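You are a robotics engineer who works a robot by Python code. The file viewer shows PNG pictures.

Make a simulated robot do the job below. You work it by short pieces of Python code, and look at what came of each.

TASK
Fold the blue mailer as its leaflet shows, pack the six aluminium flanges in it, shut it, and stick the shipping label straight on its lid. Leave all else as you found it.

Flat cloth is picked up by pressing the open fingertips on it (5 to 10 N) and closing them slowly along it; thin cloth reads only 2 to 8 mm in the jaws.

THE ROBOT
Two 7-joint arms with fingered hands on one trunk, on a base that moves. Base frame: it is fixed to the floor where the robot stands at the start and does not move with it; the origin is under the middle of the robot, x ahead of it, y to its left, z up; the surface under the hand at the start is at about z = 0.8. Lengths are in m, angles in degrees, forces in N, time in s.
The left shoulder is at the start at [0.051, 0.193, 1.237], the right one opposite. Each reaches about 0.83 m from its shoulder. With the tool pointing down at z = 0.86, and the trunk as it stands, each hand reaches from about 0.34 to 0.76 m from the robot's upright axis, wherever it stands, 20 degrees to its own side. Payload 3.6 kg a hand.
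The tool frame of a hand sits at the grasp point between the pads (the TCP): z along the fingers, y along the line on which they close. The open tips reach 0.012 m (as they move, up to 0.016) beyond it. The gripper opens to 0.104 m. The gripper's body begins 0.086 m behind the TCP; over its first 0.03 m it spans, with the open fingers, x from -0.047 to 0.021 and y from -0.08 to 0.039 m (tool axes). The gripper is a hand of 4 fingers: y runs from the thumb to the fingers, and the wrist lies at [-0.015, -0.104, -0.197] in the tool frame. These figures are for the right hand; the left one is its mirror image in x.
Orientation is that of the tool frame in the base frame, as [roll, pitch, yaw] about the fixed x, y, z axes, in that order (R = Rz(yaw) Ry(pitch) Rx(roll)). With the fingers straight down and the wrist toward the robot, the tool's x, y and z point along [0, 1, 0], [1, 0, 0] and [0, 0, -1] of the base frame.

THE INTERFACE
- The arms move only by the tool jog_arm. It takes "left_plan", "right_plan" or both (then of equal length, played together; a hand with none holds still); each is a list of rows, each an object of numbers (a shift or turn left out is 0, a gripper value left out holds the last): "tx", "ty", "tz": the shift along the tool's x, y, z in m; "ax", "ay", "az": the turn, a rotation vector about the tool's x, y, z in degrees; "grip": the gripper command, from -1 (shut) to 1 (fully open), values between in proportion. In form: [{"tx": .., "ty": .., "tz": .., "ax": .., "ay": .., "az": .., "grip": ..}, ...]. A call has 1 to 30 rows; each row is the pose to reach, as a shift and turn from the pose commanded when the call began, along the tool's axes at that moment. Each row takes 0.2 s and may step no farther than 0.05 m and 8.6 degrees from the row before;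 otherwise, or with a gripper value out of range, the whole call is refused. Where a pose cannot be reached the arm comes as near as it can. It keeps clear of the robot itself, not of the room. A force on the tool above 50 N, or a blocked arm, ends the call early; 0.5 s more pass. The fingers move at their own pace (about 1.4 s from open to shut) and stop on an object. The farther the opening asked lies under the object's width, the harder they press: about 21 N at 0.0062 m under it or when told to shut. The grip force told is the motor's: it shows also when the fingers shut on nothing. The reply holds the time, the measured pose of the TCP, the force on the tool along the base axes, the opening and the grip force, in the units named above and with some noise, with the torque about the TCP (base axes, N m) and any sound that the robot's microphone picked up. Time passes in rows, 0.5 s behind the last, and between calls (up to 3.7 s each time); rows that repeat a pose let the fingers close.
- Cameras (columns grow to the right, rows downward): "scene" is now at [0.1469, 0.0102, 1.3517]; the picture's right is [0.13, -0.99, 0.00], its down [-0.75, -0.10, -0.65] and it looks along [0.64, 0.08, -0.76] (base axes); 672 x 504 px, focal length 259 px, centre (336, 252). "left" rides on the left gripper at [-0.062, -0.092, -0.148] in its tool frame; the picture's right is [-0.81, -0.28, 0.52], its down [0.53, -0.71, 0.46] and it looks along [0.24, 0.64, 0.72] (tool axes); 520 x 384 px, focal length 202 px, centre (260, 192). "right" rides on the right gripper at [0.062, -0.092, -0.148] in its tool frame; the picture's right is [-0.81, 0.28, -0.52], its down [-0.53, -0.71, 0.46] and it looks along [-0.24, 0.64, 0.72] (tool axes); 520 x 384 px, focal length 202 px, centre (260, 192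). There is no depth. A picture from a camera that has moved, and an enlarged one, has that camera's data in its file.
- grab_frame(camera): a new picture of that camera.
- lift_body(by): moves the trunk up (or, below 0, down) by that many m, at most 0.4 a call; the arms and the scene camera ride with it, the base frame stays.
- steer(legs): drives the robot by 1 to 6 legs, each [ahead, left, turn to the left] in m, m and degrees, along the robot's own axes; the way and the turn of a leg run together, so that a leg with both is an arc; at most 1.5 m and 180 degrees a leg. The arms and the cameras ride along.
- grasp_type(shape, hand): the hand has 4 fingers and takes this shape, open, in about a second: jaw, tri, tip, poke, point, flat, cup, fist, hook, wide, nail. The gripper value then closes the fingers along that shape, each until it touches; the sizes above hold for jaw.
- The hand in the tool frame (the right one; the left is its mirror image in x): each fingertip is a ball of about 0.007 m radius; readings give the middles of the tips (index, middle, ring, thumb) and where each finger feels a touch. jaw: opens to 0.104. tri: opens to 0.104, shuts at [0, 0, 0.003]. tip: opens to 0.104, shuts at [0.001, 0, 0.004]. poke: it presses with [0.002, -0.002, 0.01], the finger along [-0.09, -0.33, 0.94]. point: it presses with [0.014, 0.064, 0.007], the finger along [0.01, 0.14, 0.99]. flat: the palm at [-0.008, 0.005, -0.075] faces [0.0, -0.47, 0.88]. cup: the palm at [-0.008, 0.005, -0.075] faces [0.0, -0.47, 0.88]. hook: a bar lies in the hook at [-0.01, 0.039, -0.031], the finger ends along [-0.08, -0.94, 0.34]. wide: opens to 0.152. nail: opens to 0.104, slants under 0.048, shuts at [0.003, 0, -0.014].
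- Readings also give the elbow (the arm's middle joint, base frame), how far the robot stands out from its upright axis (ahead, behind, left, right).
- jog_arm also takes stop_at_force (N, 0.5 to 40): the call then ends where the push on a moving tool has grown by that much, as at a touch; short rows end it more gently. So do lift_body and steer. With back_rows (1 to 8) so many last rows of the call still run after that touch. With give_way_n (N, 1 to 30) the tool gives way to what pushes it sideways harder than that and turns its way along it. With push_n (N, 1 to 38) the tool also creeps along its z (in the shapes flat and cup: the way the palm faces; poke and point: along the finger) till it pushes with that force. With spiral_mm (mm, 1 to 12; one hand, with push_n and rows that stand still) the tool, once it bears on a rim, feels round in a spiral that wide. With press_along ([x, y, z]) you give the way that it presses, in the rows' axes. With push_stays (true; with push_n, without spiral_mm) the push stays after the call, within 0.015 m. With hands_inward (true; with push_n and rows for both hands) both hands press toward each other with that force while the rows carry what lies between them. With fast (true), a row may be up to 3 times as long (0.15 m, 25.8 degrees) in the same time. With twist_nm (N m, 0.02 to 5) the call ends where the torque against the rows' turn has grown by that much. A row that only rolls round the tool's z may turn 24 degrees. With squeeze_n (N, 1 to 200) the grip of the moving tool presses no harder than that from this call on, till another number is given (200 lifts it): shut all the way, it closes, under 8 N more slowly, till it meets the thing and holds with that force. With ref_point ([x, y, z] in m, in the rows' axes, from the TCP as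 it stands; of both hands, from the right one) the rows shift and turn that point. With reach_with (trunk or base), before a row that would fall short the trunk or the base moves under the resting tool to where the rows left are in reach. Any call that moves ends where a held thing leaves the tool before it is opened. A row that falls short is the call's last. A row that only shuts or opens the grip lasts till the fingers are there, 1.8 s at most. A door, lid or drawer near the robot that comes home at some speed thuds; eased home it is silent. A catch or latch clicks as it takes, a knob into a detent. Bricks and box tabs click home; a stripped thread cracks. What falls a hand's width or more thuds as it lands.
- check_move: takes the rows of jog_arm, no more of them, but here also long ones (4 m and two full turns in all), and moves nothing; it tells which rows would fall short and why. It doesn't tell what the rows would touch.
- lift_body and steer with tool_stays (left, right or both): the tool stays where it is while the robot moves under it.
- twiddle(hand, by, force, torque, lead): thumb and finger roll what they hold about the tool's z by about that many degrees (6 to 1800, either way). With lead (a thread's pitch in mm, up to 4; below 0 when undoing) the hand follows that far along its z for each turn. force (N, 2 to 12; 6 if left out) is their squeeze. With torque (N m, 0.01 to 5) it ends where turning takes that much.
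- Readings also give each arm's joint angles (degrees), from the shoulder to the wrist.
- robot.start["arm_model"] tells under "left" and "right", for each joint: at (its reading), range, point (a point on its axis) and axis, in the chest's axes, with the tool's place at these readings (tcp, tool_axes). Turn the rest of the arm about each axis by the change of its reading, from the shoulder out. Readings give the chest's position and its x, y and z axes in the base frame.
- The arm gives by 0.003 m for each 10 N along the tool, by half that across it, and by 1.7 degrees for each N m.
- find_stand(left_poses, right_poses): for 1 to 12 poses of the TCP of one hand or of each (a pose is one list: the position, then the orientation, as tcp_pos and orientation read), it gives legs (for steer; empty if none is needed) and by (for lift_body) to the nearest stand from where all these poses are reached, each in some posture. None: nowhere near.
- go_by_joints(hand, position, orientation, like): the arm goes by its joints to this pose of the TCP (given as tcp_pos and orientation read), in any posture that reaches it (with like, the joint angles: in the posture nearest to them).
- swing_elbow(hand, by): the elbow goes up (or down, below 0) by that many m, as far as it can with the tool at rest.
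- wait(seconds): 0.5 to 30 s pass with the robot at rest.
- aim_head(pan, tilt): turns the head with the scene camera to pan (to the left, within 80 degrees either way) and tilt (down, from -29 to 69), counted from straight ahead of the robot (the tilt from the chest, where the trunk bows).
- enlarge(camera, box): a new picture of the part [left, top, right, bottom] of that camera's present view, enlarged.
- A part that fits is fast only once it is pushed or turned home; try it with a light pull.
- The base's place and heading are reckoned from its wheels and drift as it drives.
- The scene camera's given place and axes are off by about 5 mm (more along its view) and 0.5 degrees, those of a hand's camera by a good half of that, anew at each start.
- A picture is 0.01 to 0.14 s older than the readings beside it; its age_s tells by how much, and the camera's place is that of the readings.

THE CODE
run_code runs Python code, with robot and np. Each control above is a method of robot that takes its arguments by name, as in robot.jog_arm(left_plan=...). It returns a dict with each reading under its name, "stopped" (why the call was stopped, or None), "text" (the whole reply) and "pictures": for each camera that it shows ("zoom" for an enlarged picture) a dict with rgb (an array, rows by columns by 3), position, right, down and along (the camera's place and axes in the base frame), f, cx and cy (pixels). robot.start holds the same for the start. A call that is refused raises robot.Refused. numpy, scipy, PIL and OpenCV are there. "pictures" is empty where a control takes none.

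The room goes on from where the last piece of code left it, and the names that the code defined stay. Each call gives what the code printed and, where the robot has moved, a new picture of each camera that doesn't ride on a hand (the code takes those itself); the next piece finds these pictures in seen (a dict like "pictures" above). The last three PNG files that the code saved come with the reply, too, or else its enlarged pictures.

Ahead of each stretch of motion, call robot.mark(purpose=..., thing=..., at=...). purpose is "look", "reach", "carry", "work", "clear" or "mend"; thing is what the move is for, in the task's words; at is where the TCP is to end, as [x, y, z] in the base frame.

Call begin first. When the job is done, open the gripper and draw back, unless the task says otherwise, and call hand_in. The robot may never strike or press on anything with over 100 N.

Request:
begin()

```text
The code runs in /workdir/runs/start0.
t: 0.0
left_tcp_pos: [0.5418, 0.2598, 1.0308]
left_orientation: [-180.0, 0.0, 90.0]
left_contact_force: [0.1, 0.1, 0.0]
left_ft_torque: [0.01, -0.01, -0.02]
left_grip_width: 0.1038
left_finger_force: 0.0
left_shape: jaw
left_fingertips: [[-0.0063, 0.0584, 0.0034], [0.0108, 0.0596, 0.0043], [0.0278, 0.0599, -0.0002], [0.001, -0.0595, 0.0018]]
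left_joint angles: [56.3, 21.1, -1.1, 109.4, 21.9, -105.8, 8.2]
left_elbow: [0.2435, 0.306, 1.0135]
right_tcp_pos: [0.4787, -0.126, 1.0206]
right_orientation: [179.9, 0.0, 90.1]
right_contact_force: [-0.5, -0.5, -0.2]
right_ft_torque: [0.02, 0.0, 0.03]
right_grip_width: 0.1039
right_finger_force: 0.1
right_shape: jaw
right_fingertips: [[0.0063, 0.0576, 0.0033], [-0.0108, 0.059, 0.0038], [-0.0282, 0.0592, 0.0003], [-0.0006, -0.0592, 0.0027]]
right_joint angles: [55.3, 19.5, -23.9, 125.8, 18.1, -113.7, 33.6]
right_elbow: [0.2385, -0.2855, 1.0073]
trunk travel left (down, up): [-0.465, 0.072]
robot x, y, heading: [-0.0026, 0.0004, 0.2]
stands out: [0.618, 0.26, 0.367, 0.354]
chest position: [0.0325, -0.0005, 1.2452]
chest axes: [[0.932, 0.0, -0.3624], [0.0, 1.0, 0.0], [0.3624, 0.0, 0.932]]
head pan, tilt: [7.3, 49.4]
at 0 s; pictures: scene
```

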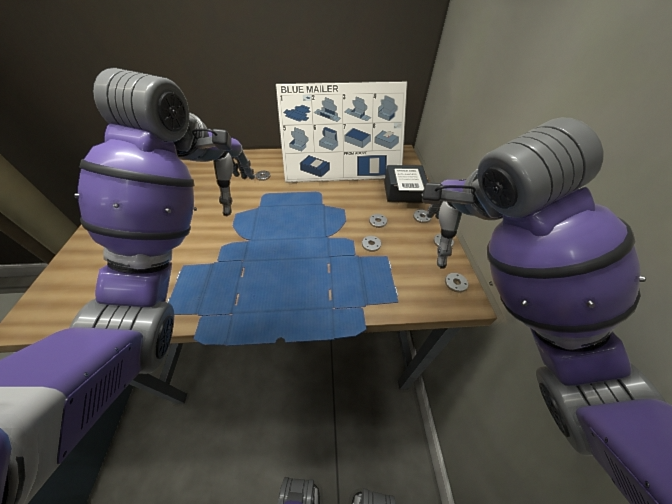

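```python
r=robot.enlarge(camera="scene", box=[270,75,415,185])
from PIL import Image
print(r['text'])
Image.fromarray(r['pictures']['zoom']['rgb']).save('leaf.png')
r=robot.enlarge(camera="scene", box=[160,180,410,360])
Image.fromarray(r['pictures']['zoom']['rgb']).save('blank.png')
r=robot.enlarge(camera="scene", box=[350,150,510,310])
Image.fromarray(r['pictures']['zoom']['rgb']).save('right.png')
print({k:v for k,v in robot.start.items() if k not in('pictures','text')})
```

```text
4.58 times; it has an f, cx and cy of its own
{'stopped': None, 't': 0.0, 'left_tcp_pos': [0.5418, 0.2598, 1.0308], 'left_orientation': [-180.0, 0.0, 90.0], 'left_contact_force': [0.1, 0.1, 0.0], 'left_ft_torque': [0.01, -0.01, -0.02], 'left_grip_width': 0.1038, 'left_finger_force': 0.0, 'left_shape': 'jaw', 'left_fingertips': [[-0.0063, 0.0584, 0.0034], [0.0108, 0.0596, 0.0043], [0.0278, 0.0599, -0.0002], [0.001, -0.0595, 0.0018]], 'left_joint angles': [56.3, 21.1, -1.1, 109.4, 21.9, -105.8, 8.2], 'left_elbow': [0.2435, 0.306, 1.0135], 'right_tcp_pos': [0.4787, -0.126, 1.0206], 'right_orientation': [179.9, 0.0, 90.1], 'right_contact_force': [-0.5, -0.5, -0.2], 'right_ft_torque': [0.02, 0.0, 0.03], 'right_grip_width': 0.1039, 'right_finger_force': 0.1, 'right_shape': 'jaw', 'right_fingertips': [[0.0063, 0.0576, 0.0033], [-0.0108, 0.059, 0.0038], [-0.0282, 0.0592, 0.0003], [-0.0006, -0.0592, 0.0027]], 'right_joint angles': [55.3, 19.5, -23.9, 125.8, 18.1, -113.7, 33.6], 'right_elbow': [0.2385, -0.2855, 1.0073], 'trunk travel left (down, up)': [-0.465, 0.072], 'robot x, y, heading': [-0.0026, 0.0004, 0.2], 'stands out': [0.618, 0.26, 0.367, 0.354], 'chest position': [0.0325, -0.0005, 1.2452], 'chest axes': [[0.932, 0.0, -0.3624], [0.0, 1.0, 0.0], [0.3624, 0.0, 0.932]], 'head pan, tilt': [7.3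, 49.4], 'arm_model': {'left': {'at': [56.34, 21.11, -1.11, 109.42, 21.92, -105.79, 8.18], 'range': [[-66.0, 170.0], [-23.0, 147.0], [-147.0, 147.0], [2.0, 144.0], [-164.0, 164.0], [-115.0, 115.0], [-172.0, 172.0]], 'point': [[0.02, 0.1246, 0.0], [0.02, 0.1926, 0.0], [0.0927, 0.2263, -0.0484], [0.2786, 0.3045, -0.1372], [0.3303, 0.3016, -0.0555], [0.3831, 0.2748, 0.1312], [0.4299, 0.2748, 0.1022]], 'axis': [[0.0, -1.0, 0.0], [0.5542, 0.0, 0.8324], [-0.7765, -0.3602, 0.517], [0.289, -0.9327, -0.2158], [-0.2699, 0.1369, -0.9531], [-0.0748, -0.9898, -0.121], [-0.8503, 0.0, 0.5263]], 'slides': [False, False, False, False, False, False, False], 'tcp': [0.5519, 0.2598, -0.0148], 'tool_axes': [[0.0, 1.0, 0.0], [0.932, 0.0, 0.3624], [0.3624, 0.0, -0.932]]}, 'right': {'at': [55.29, 19.55, -23.95, 125.81, 18.1, -113.74, 33.56], 'range': [[-66.0, 170.0], [-23.0, 147.0], [-147.0, 147.0], [2.0, 144.0], [-164.0, 164.0], [-115.0, 115.0], [-172.0, 172.0]], 'point': [[0.02, -0.1246, 0.0], [0.02, -0.1926, 0.0], [0.0925, -0.2239, -0.0502], [0.2801, -0.2858, -0.1478], [0.3147, -0.2406, -0.0697], [0.3263, -0.1415, 0.0989], [0.3731, -0.1415, 0.0699]], 'axis': [[0.0, -1.0, 0.0], [-0.5694, 0.0, -0.822], [0.7747, -0.3346, -0.5366], [-0.0202, -0.8612, 0.5078], [0.0593, 0.506, 0.8605], [0.2908, -0.8334, 0.47], [0.8502, -0.0001, -0.5264]], 'slides': [False, False, False, False, False, False, False], 'tcp': [0.4951, -0.1265, -0.0472], 'tool_axes': [[0.0001, 1.0, 0.0], [0.9321, -0.0001, 0.3622], [0.3622, -0.0001, -0.9321]]}}}
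at 0 s; pictures: leaf.png, blank.png, right.png
```

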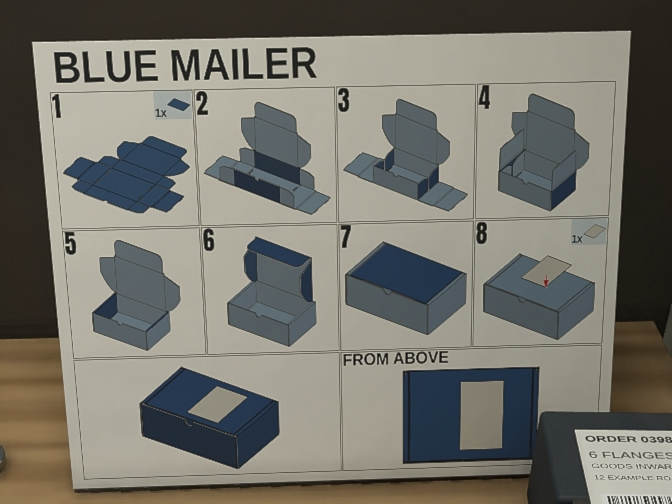

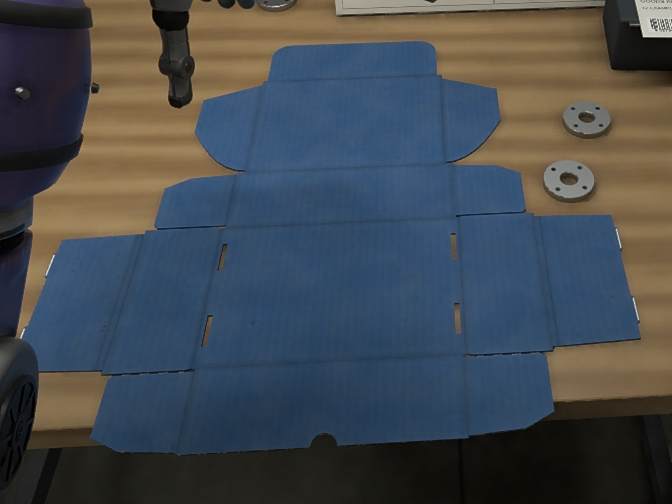

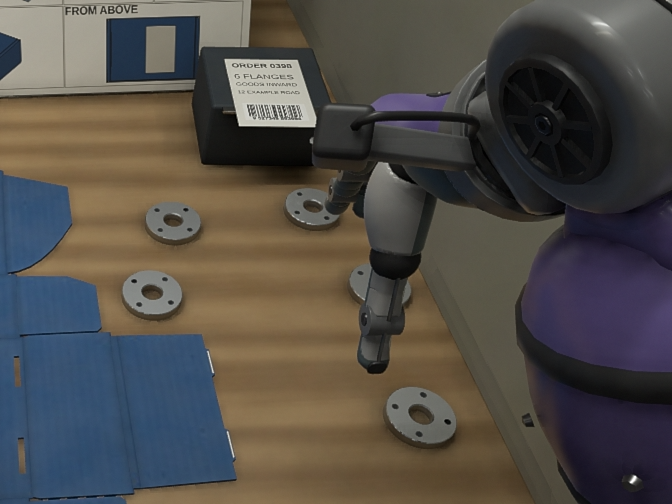

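```python
def z(box,name,cam="scene"):
    r=robot.enlarge(camera=cam, box=box)
    p=r['pictures']['zoom']
    Image.fromarray(p['rgb']).save(name)
    return p
a=z([278,92,344,126],'a.png')
b=z([338,90,406,124],'b.png')
c=z([280,120,348,154],'c.png')
print(a['rgb'].shape,a['f'])
```

```text
(504, 672, 3) 2640.7
at 0 s; pictures: a.png, b.png, c.png
```

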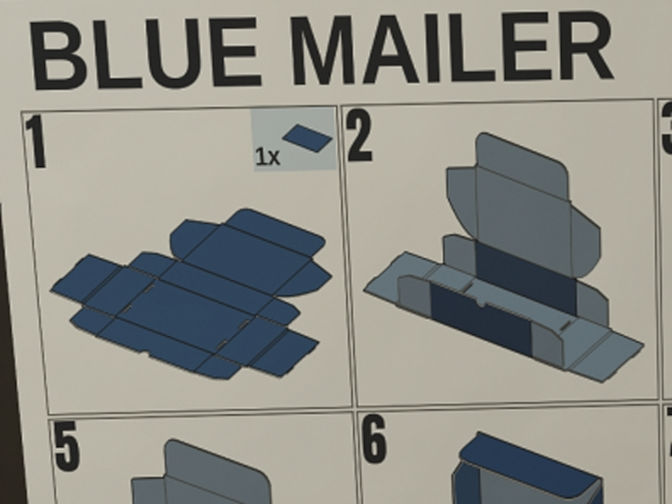

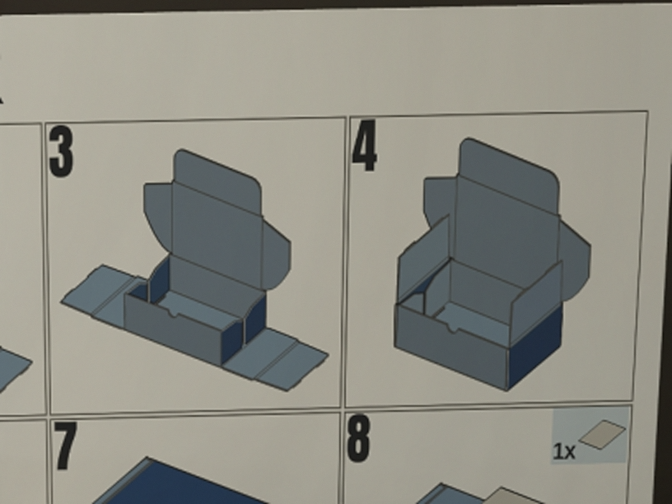

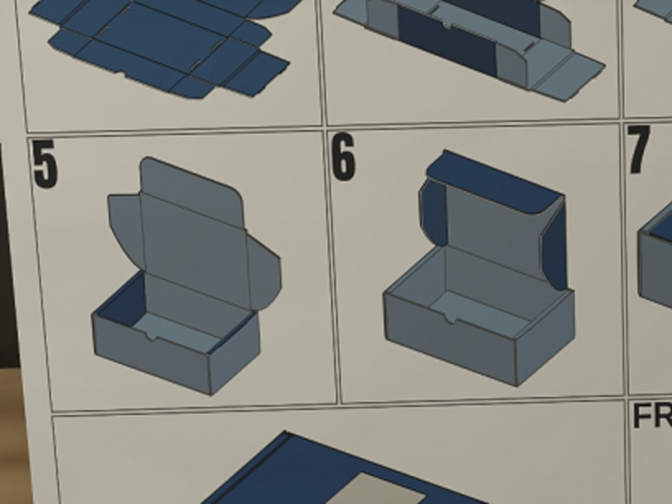

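```python
def g(cam,name=None):
    r=robot.grab_frame(camera=cam)
    p=r['pictures'][cam]
    if name: Image.fromarray(p['rgb']).resize((p['rgb'].shape[1]*2,p['rgb'].shape[0]*2),Image.LANCZOS).save(name)
    return p
L0=g('left','l.png');R0=g('right','r.png');S0=g('scene','s.png')
for p in (L0,R0,S0): print({k:v for k,v in p.items() if k!='rgb'})
```

```text
{'position': array([0.4486, 0.1973, 1.1788]), 'right': array([-0.2751, -0.8103, -0.5176]), 'down': array([-0.7137,  0.5328, -0.4548]), 'along': array([ 0.6442,  0.2442, -0.7249]), 'f': 202.5, 'cx': 260.0, 'cy': 192.0, 'age_s': 0.045}
{'position': array([ 0.3849, -0.0645,  1.1691]), 'right': array([ 0.2739, -0.8104,  0.5178]), 'down': array([-0.7126, -0.5326, -0.4565]), 'along': array([ 0.6458, -0.244 , -0.7234]), 'f': 202.5, 'cx': 260.0, 'cy': 192.0, 'age_s': 0.019}
{'position': array([0.1469, 0.0102, 1.3517]), 'right': array([ 0.127 , -0.9919,  0.    ]), 'down': array([-0.7537, -0.0965, -0.6501]), 'along': array([ 0.6449,  0.0826, -0.7598]), 'f': 259.4, 'cx': 336.0, 'cy': 252.0, 'age_s': 0.044}
at 0 s; pictures: l.png, r.png, s.png
```

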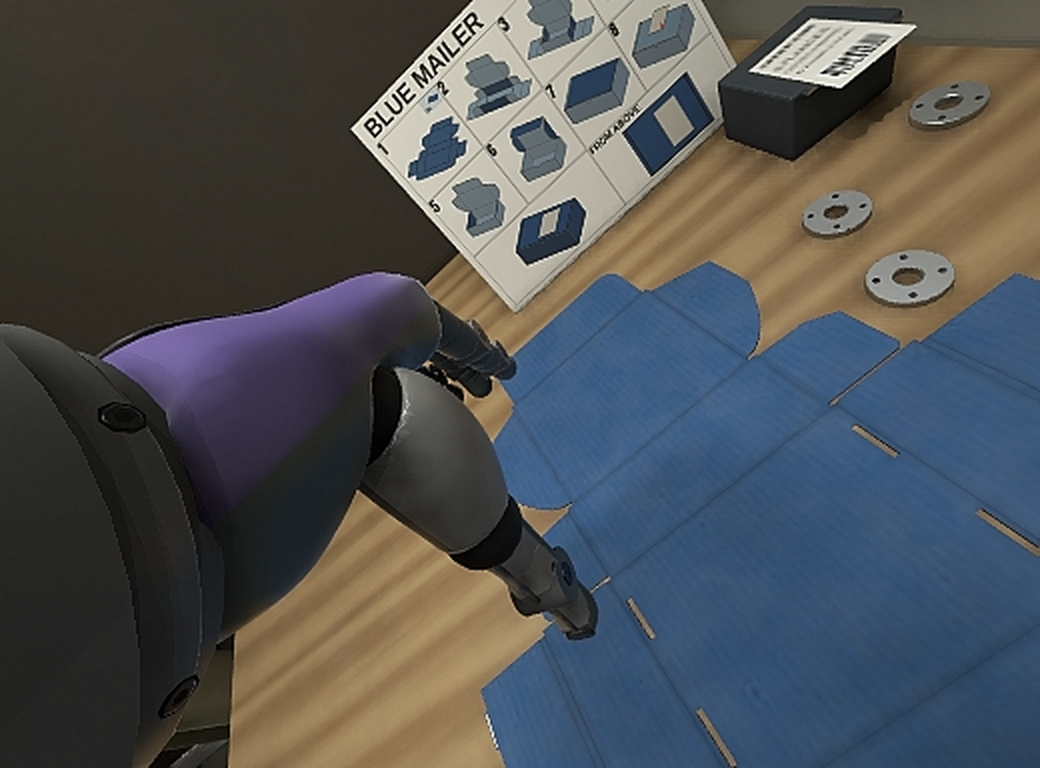

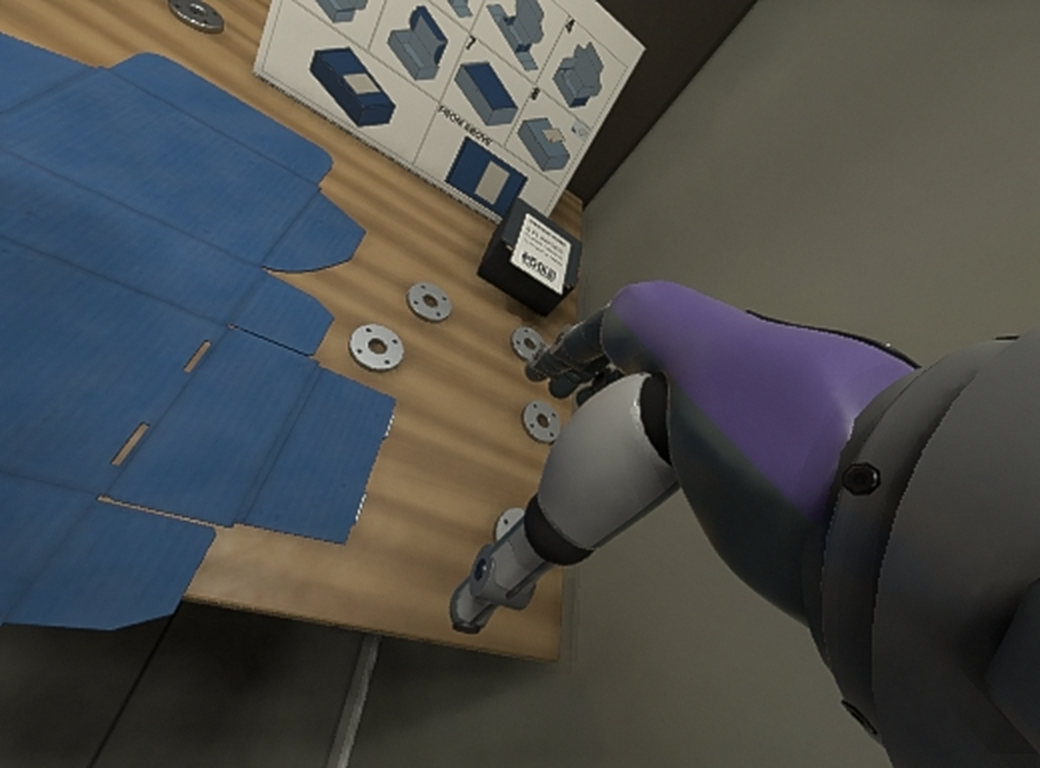

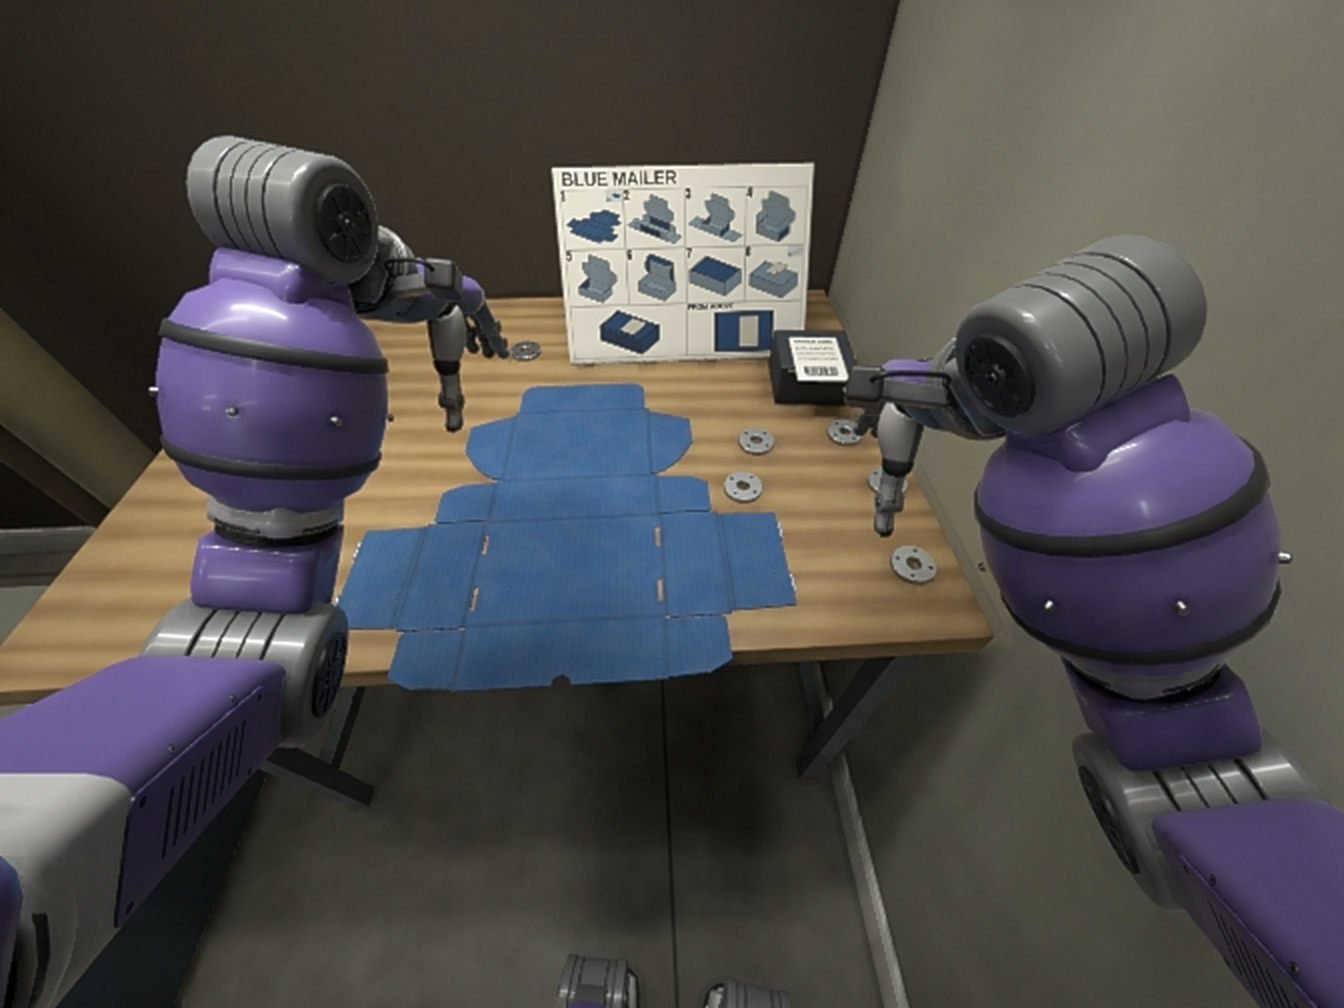

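```python
import cv2
from scipy.spatial.transform import Rotation as Rot
np.set_printoptions(precision=4,suppress=True,linewidth=160)
def ray(p,u,v):
    d=p['along']+p['right']*(u-p['cx'])/p['f']+p['down']*(v-p['cy'])/p['f']
    return np.array(p['position']),d/np.linalg.norm(d)
def onz(p,u,v,zz=0.8):
    o,d=ray(p,u,v); return o+d*(zz-o[2])/d[2]
def proj(p,X):
    X=np.asarray(X,float)-p['position']
    w=X@p['along']
    return np.stack([p['cx']+p['f']*(X@p['right'])/w,p['cy']+p['f']*(X@p['down'])/w],-1)
def tri(obs):
    A=np.zeros((3,3));b=np.zeros(3)
    rs=[ray(*o) for o in obs]
    for o,d in rs:
        M=np.eye(3)-np.outer(d,d);A+=M;b+=M@o
    X=np.linalg.solve(A,b)
    return X,[float(np.linalg.norm(np.cross(X-o,d))) for o,d in rs]
def top(p,zz=0.8,xr=(0.3,1.05),yr=(-0.35,0.6),res=0.001,name=None,grid=0.05):
    xs=np.arange(xr[1],xr[0],-res);ys=np.arange(yr[1],yr[0],-res)
    X,Y=np.meshgrid(xs,ys,indexing='ij')
    P=np.stack([X,Y,np.full_like(X,zz)],-1)
    uv=proj(p,P).astype(np.float32)
    im=cv2.remap(p['rgb'],uv[...,0]-0.5,uv[...,1]-0.5,cv2.INTER_CUBIC)
    im=np.ascontiguousarray(im)
    if grid:
        for x in np.arange(np.ceil(xr[0]/grid)*grid,xr[1],grid):
            r=int(round((xr[1]-x)/res));cv2.line(im,(0,r),(12,r),(255,255,0),1);cv2.putText(im,'%.2f'%x,(14,r+4),0,0.4,(255,255,0),1)
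            for y in np.arange(np.ceil(yr[0]/grid)*grid,yr[1],grid):
                c=int(round((yr[1]-y)/res)); cv2.circle(im,(c,r),1,(255,0,0),-1)
        for y in np.arange(np.ceil(yr[0]/grid)*grid,yr[1],grid):
            c=int(round((yr[1]-y)/res));cv2.line(im,(c,0),(c,12),(255,255,0),1);cv2.putText(im,'%.2f'%y,(c-15,24),0,0.4,(255,255,0),1)
    if name: Image.fromarray(im).save(name)
    return im
# flange near
print(tri([(S0,743/2,486/2),(L0,910/2,277/2),(R0,376/2,347/2)]))
print(tri([(S0,756/2,440/2),(L0,837/2,213/2),(R0,429/2,302/2)]))
print(tri([(S0,658/2,536/2),(L0,876/2,441/2),(R0,198/2,356/2)]))
print(tri([(S0,660/2,589/2),(L0,1012/2,533/2),(R0,130/2,443/2)]))
Z=z([150,160,490,370],'zz.png')
top(Z,name='t.png')
top(L0,name='tl.png')
top(R0,name='tr.png')
```

```text
(array([ 0.6356, -0.0253,  0.8205]), [0.005383762922468695, 0.0029538518123773763, 0.003374935874184598])
(array([ 0.7321, -0.0414,  0.8187]), [0.006482775724442684, 0.002814750461002062, 0.00421044015451765])
(array([0.5402, 0.0792, 0.8144]), [0.00506866999363368, 0.004043203800447265, 0.0032568649207795008])
(array([0.4625, 0.0648, 0.816 ]), [0.0043519764380707876, 0.003632696572512108, 0.0035113270648372674])
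at 0 s; pictures: t.png, tl.png, tr.png
```

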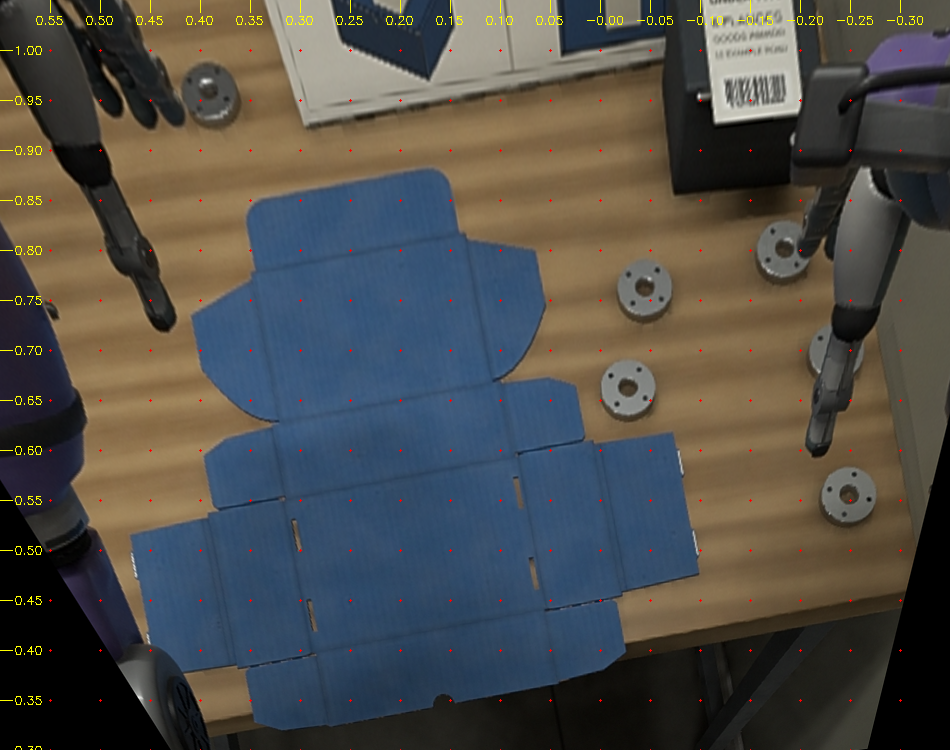

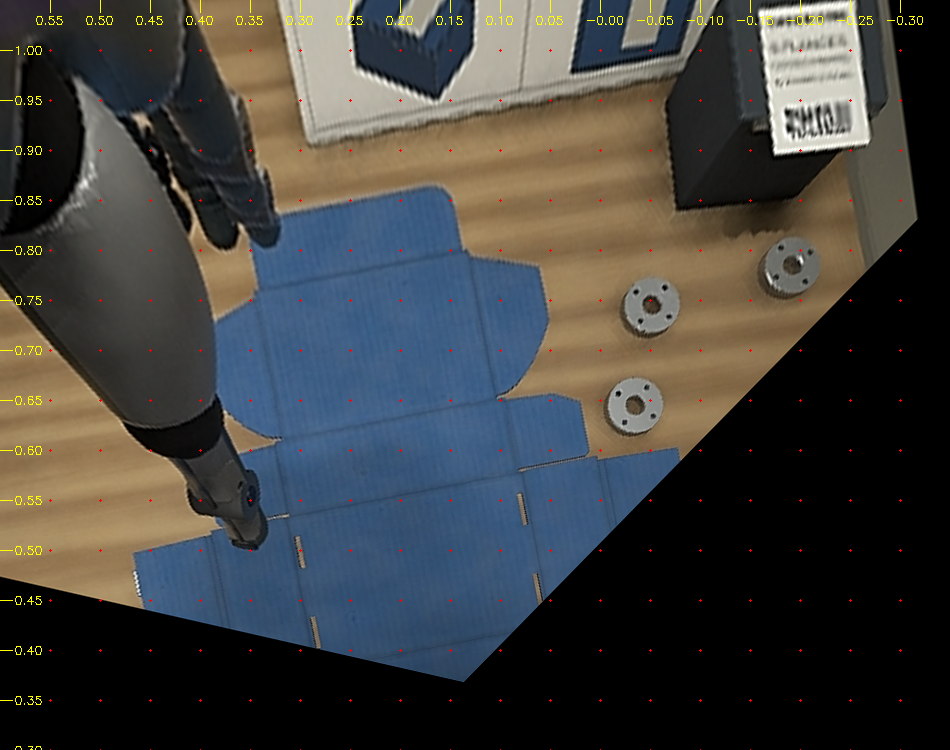

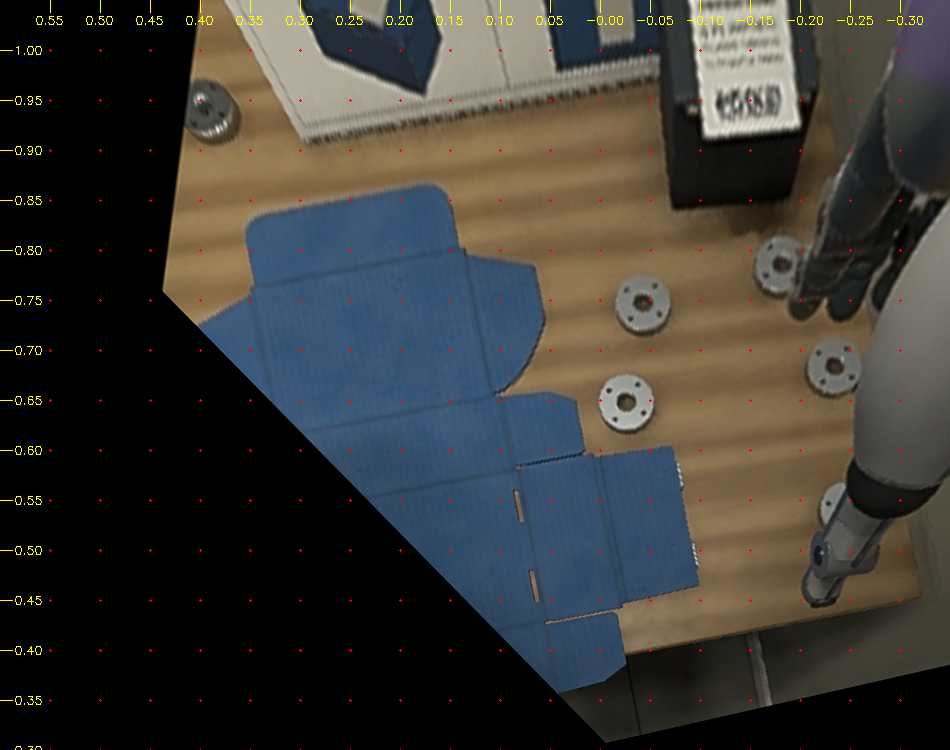

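```python
Za=z([300,235,412,319],'a.png')
Zb=z([165,240,277,324],'b.png')
Zc=z([230,165,350,255],'c.png')
```

```text
at 0 s; pictures: a.png, b.png, c.png
```

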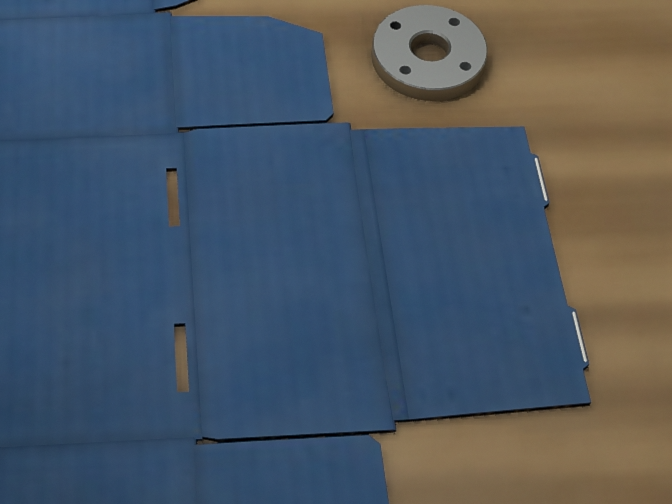

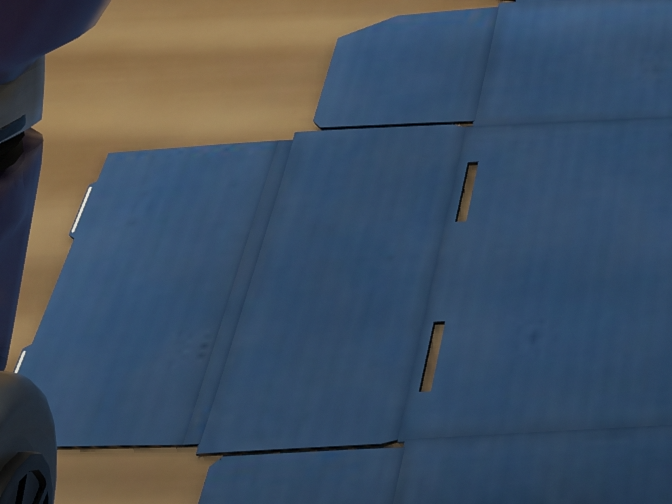

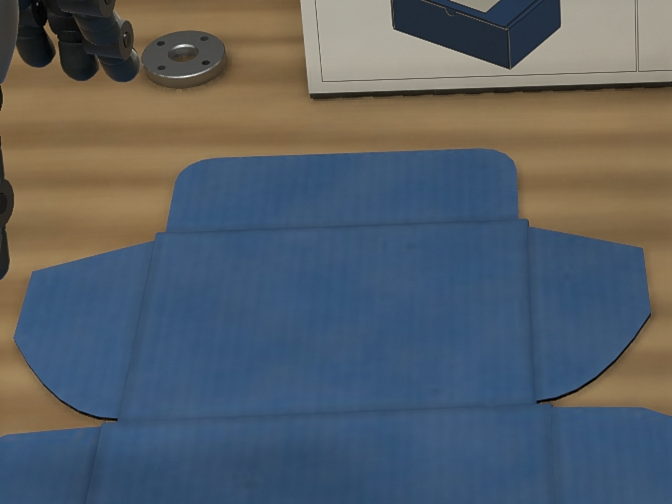

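```python
Zd=z([365,155,445,215],'a.png')
Ze=z([340,0,500,120],'b.png',cam='left')
Zf=z([220,150,300,210],'c.png')
```

```text
at 0 s; pictures: a.png, b.png, c.png
```

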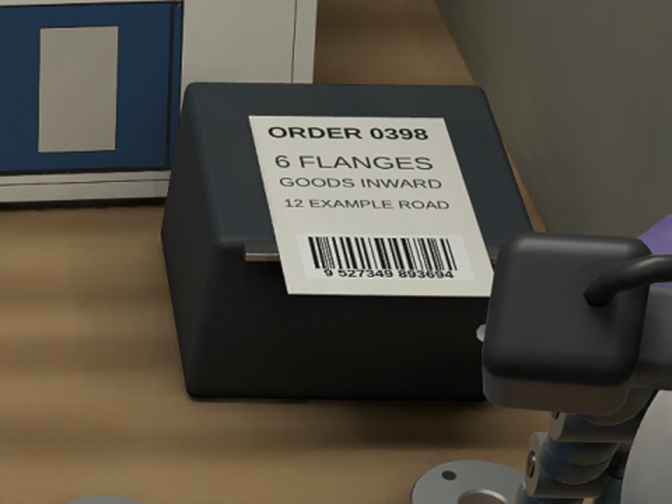

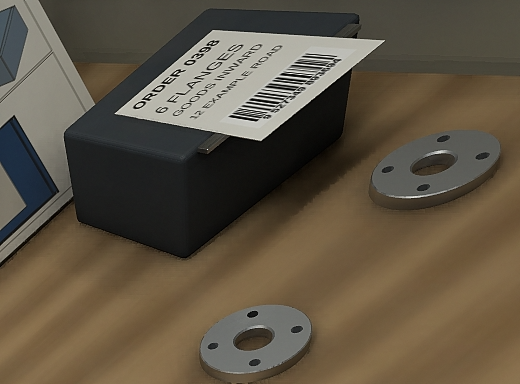

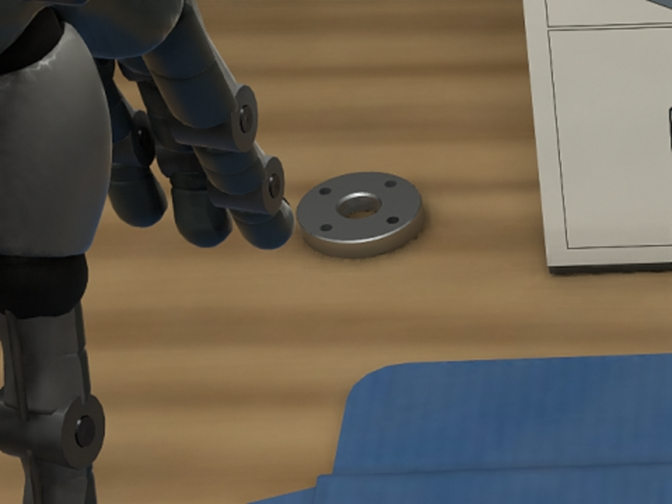

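```python
def mosaic(cam,box,k=4):
    # sharp mosaic at k times; returns pseudo-picture
    base=robot.grab_frame(camera=cam)['pictures'][cam]
    H,W=base['rgb'].shape[:2]
    w,h=W/k,H/k
    x0,y0,x1,y1=box
    out=np.zeros((int((y1-y0)*k),int((x1-x0)*k),3),np.uint8)
    big=dict(base);big['f']=base['f']*k;big['cx']=(base['cx']-x0)*k;big['cy']=(base['cy']-y0)*k
    ys=np.arange(y0,y1,h*0.95);xs=np.arange(x0,x1,w*0.95)
    U,V=np.meshgrid(np.arange(out.shape[1])+.5,np.arange(out.shape[0])+.5)
    for yy in ys:
        for xx in xs:
            xx_=min(xx,W-w);yy_=min(yy,H-h)
            p=robot.enlarge(camera=cam,box=[float(xx_),float(yy_),float(xx_+w),float(yy_+h)])['pictures']['zoom']
            u=((U-big['cx'])/big['f']*p['f']+p['cx']-.5).astype(np.float32);v=((V-big['cy'])/big['f']*p['f']+p['cy']-.5).astype(np.float32)
            m=(u>=0)&(v>=0)&(u<=p['rgb'].shape[1]-1)&(v<=p['rgb'].shape[0]-1)
            im=cv2.remap(p['rgb'],u,v,cv2.INTER_LINEAR)
            out[m]=im[m]
    big['rgb']=out
    return big
print({k:v for k,v in Za.items() if k!='rgb'})
MS=mosaic('scene',[150,140,500,360]);ML=mosaic('left',[220,0,520,384]);MR=mosaic('right',[0,0,320,340])
for n,m in(('ms',MS),('ml',ML),('mr',MR)):
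    top(m,0.81,xr=(0.29,0.88),yr=(-0.12,0.5),res=0.0005,name=n+'.png')
```

```text
{'position': array([0.1469, 0.0102, 1.3517]), 'right': array([ 0.127 , -0.9919,  0.    ]), 'down': array([-0.7537, -0.0965, -0.6501]), 'along': array([ 0.6449,  0.0826, -0.7598]), 'f': 1556.1, 'cx': 216.0, 'cy': 102.0, 'age_s': 0.044}
at 0 s; pictures: ms.png, ml.png, mr.png
```

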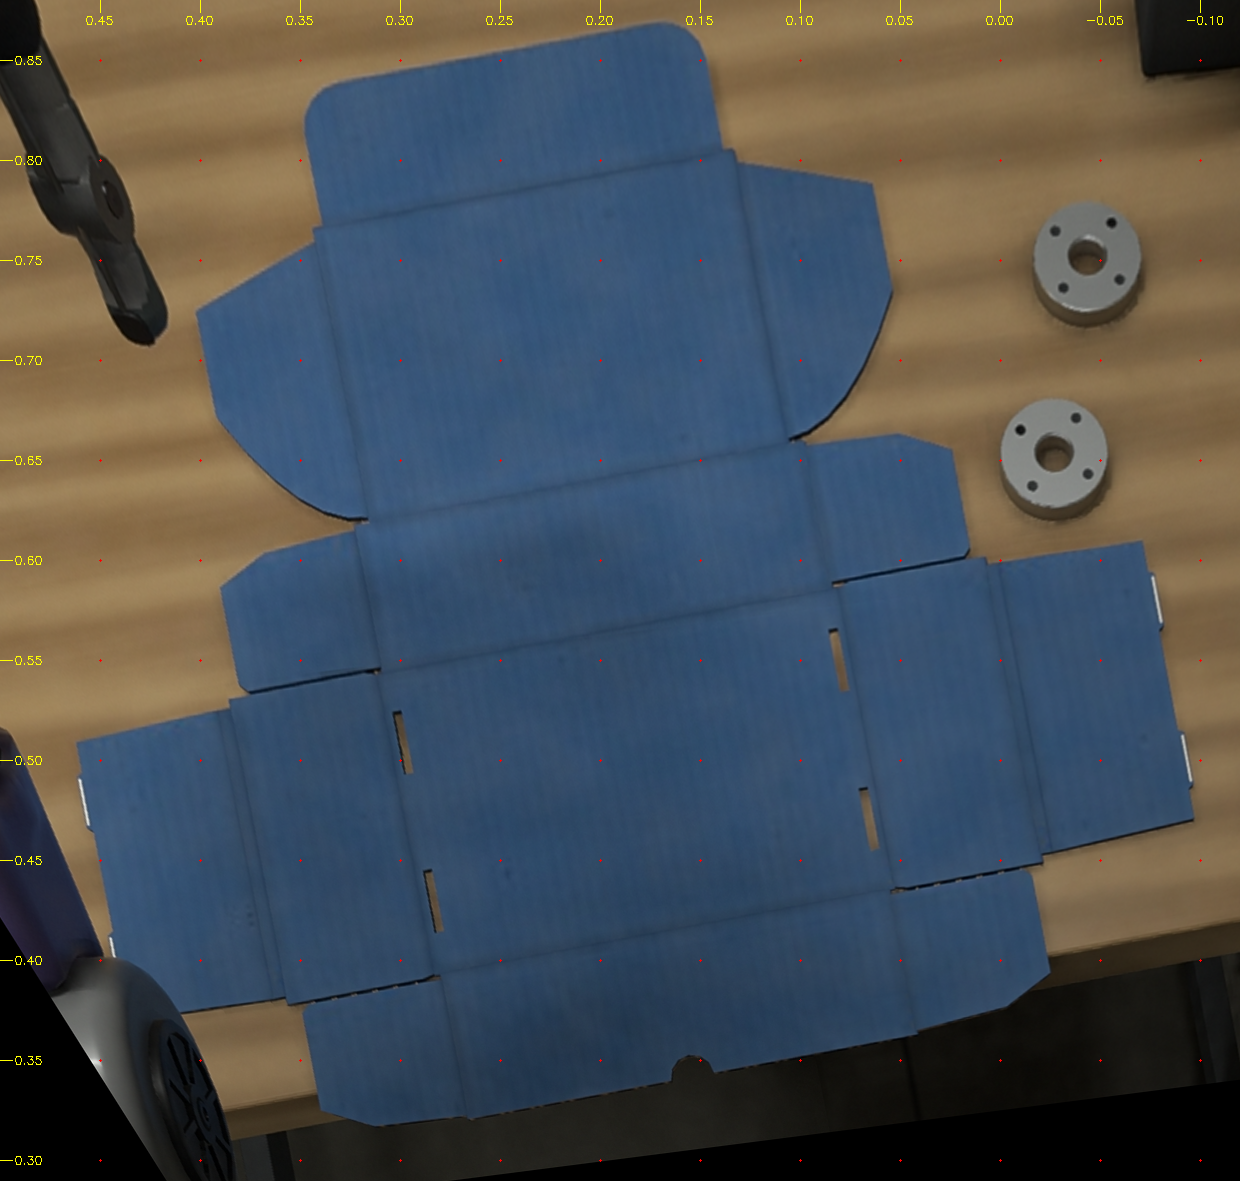

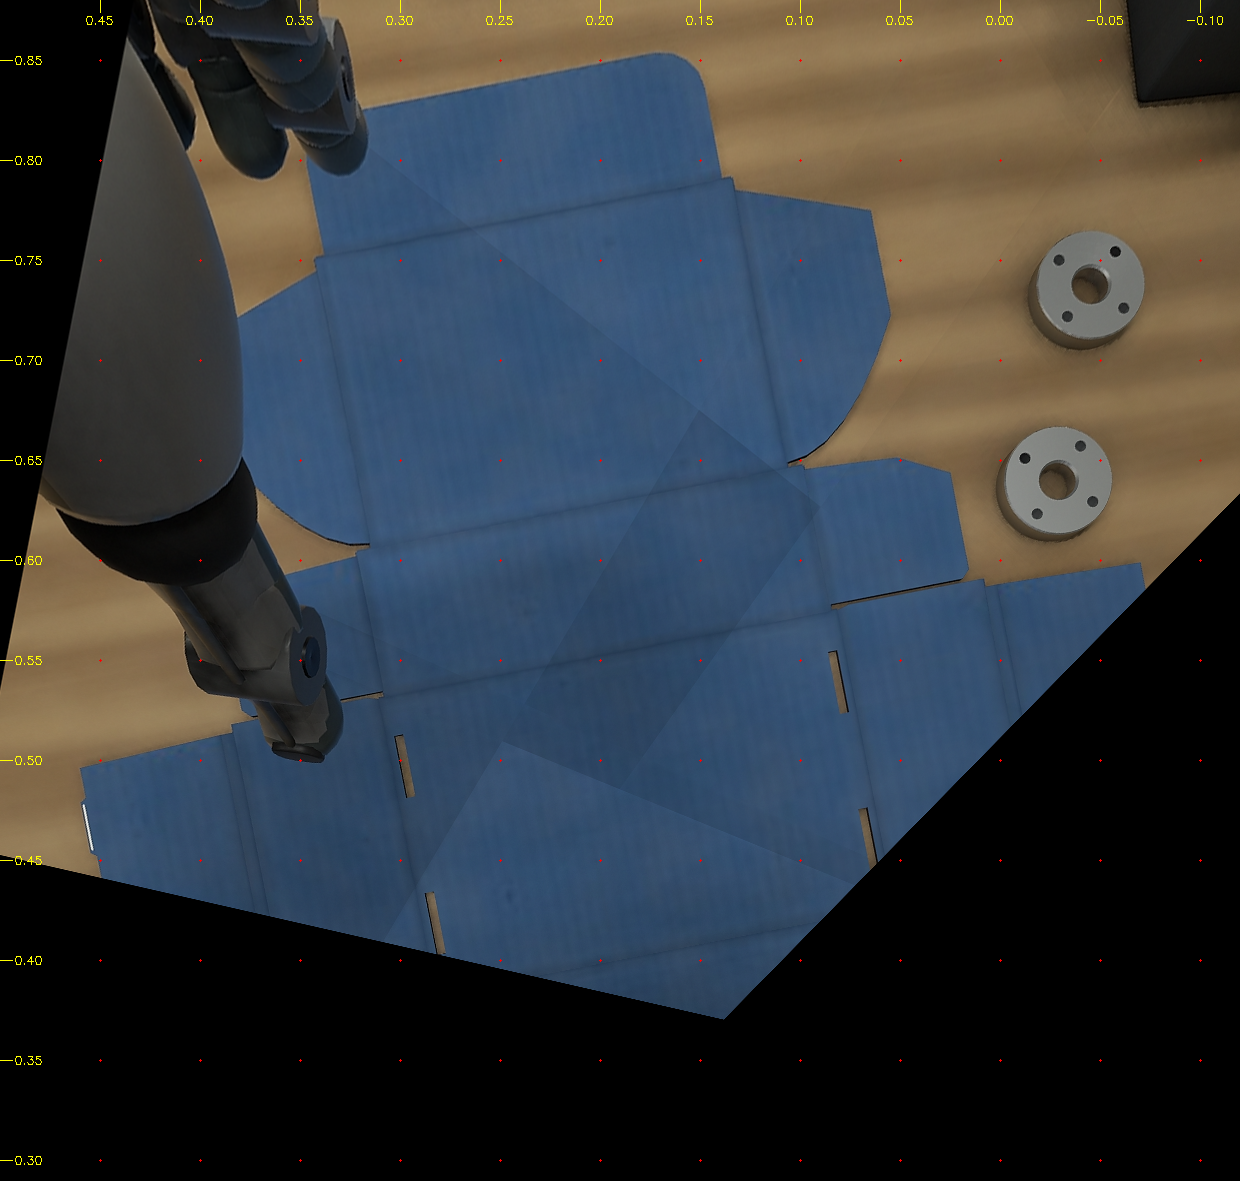

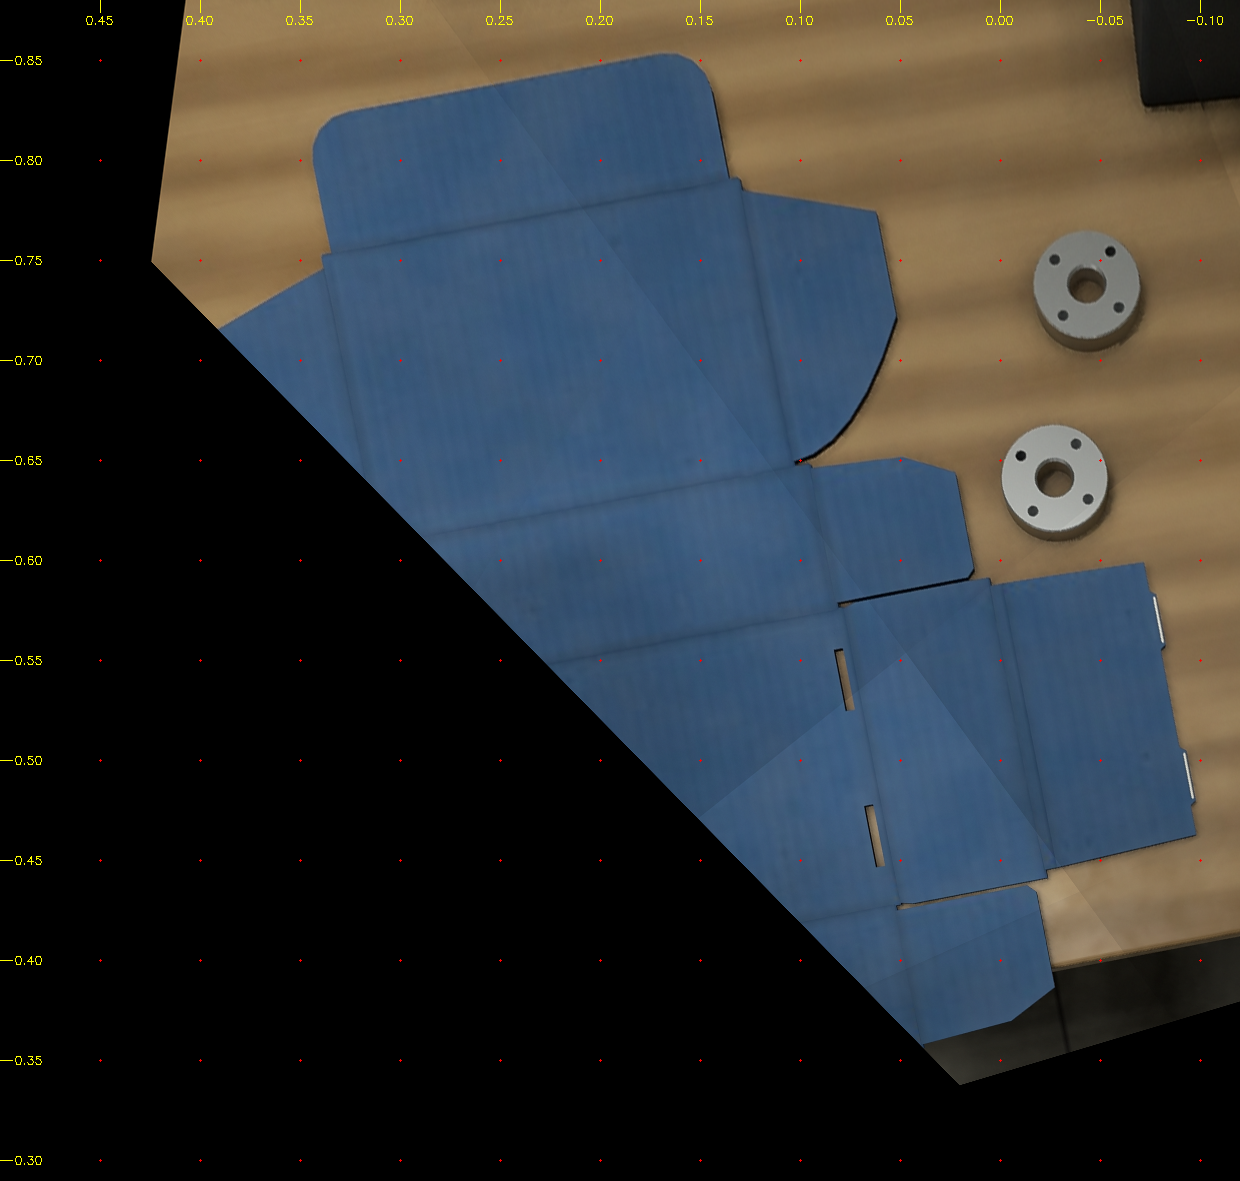

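```python
from scipy.optimize import least_squares
F={ 'lidFR':[(734,150),(733,178),(741,178)],'wingR1':[(872,184),(871,211),(877,212)],'wingR2':[(892,292),(890,316),(897,319)],
'lidFL':[(313,229),(315,258),(322,255)],'earBR':[(952,449),(950,473),(956,473)],'outRB':[(986,558),(984,579),(990,578)],
'inRB':[(1143,541),(1141,563),(1144,563)],'slotRB':[(829,630),(828,652),(834,650)],'slotRF':[(859,789),(859,809),(864,806)],
'slotLB':[(393,712),(395,736),None],'slotLF':[(423,871),(425,893),None],'inLB':[(77,743),(80,769),None],
'inRF':[(1193,819),None,(1196,835)],'outRF':[(1043,862),None,(1048,877)],'frontR':[(917,1033),None,(922,1044)],
'outLB':[(229,700),(232,725),None],'backTL':[(354,525),(356,551),None],'backTR':[(804,442),(803,465),(811,465)],
'outLF':[(288,1004),None,None],'frontL':[(470,1118),None,None],'baseFL':[(436,976),None,None],'baseBL':[(377,672),(380,696),None],
'baseFR':[(895,890),None,(900,906)],'baseBR':[(836,587),(835,609),(842,607)],'lidBL':[(367,521),(369,547),None],'lidBR':[(790,442),(788,466),(796,465)],
'earFR':[(1050,972),None,(1055,987)],'earFR2':[(1008,1007),None,(1011,1021)],'wingL1':[(196,311),None,None],'wingL2':[(216,414),None,None],'tuckmid':[(500,52),(500,84),(500,84)],
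'fl1':[(1054,453),(1057,480),(1054,478)],'fl2':[(1087,257),(1090,285),(1086,285)]}
del F['tuckmid']
cams=[MS,ML,MR]
def corr(p,c):
    q=dict(p);R=Rot.from_rotvec(c[3:6]).as_matrix()
    B=np.stack([p['right'],p['down'],p['along']],1)
    B2=B@R
    q['position']=p['position']+B@c[:3];q['right'],q['down'],q['along']=B2.T
    return q
names=list(F)
obs=[]
for i,n in enumerate(names):
    for j,o in enumerate(F[n]):
        if o: obs.append((i,j,proj(cams[j],[0.88-o[1]*.0005,0.5-o[0]*.0005,0.81])))
X0=np.array([[0.88-F[n][0][1]*.0005,0.5-F[n][0][0]*.0005] for n in names])
def res(v):
    cs=v[:18].reshape(3,6);zt,zf=v[18:20];XY=v[20:].reshape(-1,2)
    cc=[corr(cams[j],cs[j]) for j in range(3)]
    r=[]
    for i,j,uv in obs:
        r+=list((proj(cc[j],[*XY[i],zf if names[i].startswith('fl') else zt])-uv)/1.2)
    for j in range(3):
        s=1 if j==0 else .55
        r+=list(cs[j,:3]/(np.array([.003,.003,.005])*s))+list(cs[j,3:]/(np.radians(.4)*s))
    return np.array(r)
so=least_squares(res,np.r_[np.zeros(18),.805,.815,X0.ravel()],x_scale=0.001)
v=so.x;CC=v[:18].reshape(3,6);print(CC[:,:3],np.degrees(CC[:,3:]),v[18:20],np.sqrt(np.mean(so.fun**2)))
print(np.sqrt(np.diag(np.linalg.inv(so.jac.T@so.jac)))[18:22])
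P={n:v[20:].reshape(-1,2)[i] for i,n in enumerate(names)}
ex=(P['baseBR']-P['baseFR'])+(P['baseBL']-P['baseFL'])+(P['lidFR']+P['lidFL']-P['frontR']-P['frontL']);ex/=np.linalg.norm(ex);ey=np.array([-ex[1],ex[0]])
O=(P['baseBR']+P['baseFR']+P['baseBL']+P['baseFL'])/4
print(O,np.degrees(np.arctan2(ex[1],ex[0])))
for n in names: print(n,P[n],np.round(1000*np.array([(P[n]-O)@ex,(P[n]-O)@ey]),1))
```

```text
[[ 0.0005  0.003  -0.0033]
 [ 0.0006 -0.0008  0.0019]
 [-0.0004 -0.0009 -0.0021]] [[-0.4591 -0.087  -0.172 ]
 [ 0.044   0.0252  0.0735]
 [-0.0221  0.0819 -0.1677]] [0.8072 0.8131] 0.3632819577014223
[0.004  0.0041 0.0045 0.0018]
[0.4803 0.1811] 10.980400531389408
lidFR [0.794  0.1324] [ 298.7 -107.6]
wingR1 [0.7772 0.0635] [ 269. -172.]
wingR2 [0.724  0.0537] [ 215.  -171.5]
lidFL [0.754  0.3428] [299.5 106.6]
earBR [0.6457 0.0236] [ 132.4 -186.1]
outRB [0.5925 0.0065] [  76.9 -192.7]
inRB [ 0.6003 -0.072 ] [  69.6 -271.3]
slotRB [0.5559 0.0851] [  55.9 -108.7]
slotRF [0.477  0.0697] [ -24.4 -108.7]
slotLB [0.5141 0.3025] [ 56.3 112.8]
slotLF [0.4352 0.2876] [-24.  113.1]
inLB [0.4978 0.4606] [ 70.5 271. ]
inRF [ 0.4627 -0.098 ] [ -70.4 -270.6]
outRF [ 0.4413 -0.0231] [ -77.2 -193. ]
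frontR [0.3565 0.0403] [-148.3 -114.6]
outLB [0.5197 0.3844] [ 77.5 192.1]
backTL [0.607 0.322] [151.2 114.2]
backTR [0.6496 0.0973] [ 150.3 -114.6]
outLF [0.3686 0.3553] [-76.4 192.3]
frontL [0.312  0.2642] [-149.3  113.7]
baseFL [0.3829 0.2812] [-76.5 116.9]
baseBL [0.5341 0.3102] [ 77.5 116.5]
baseFR [0.4265 0.0516] [ -77.4 -116.9]
baseBR [0.5776 0.0813] [  76.5 -116.5]
lidBL [0.609  0.3154] [152.  107.4]
lidBR [0.6494 0.1047] [ 151.5 -107.2]
earFR [ 0.3857 -0.0267] [-132.4 -185.9]
earFR2 [ 0.3684 -0.0047] [-145.3 -161.1]
wingL1 [0.7126 0.4005] [269.9 171.1]
wingL2 [0.6617 0.3907] [218.  171.2]
fl1 [ 0.6391 -0.0266] [ 116.3 -234.1]
fl2 [ 0.7352 -0.0427] [ 207.6 -268.2]
at 0 s; pictures: none, as the robot has not moved
```

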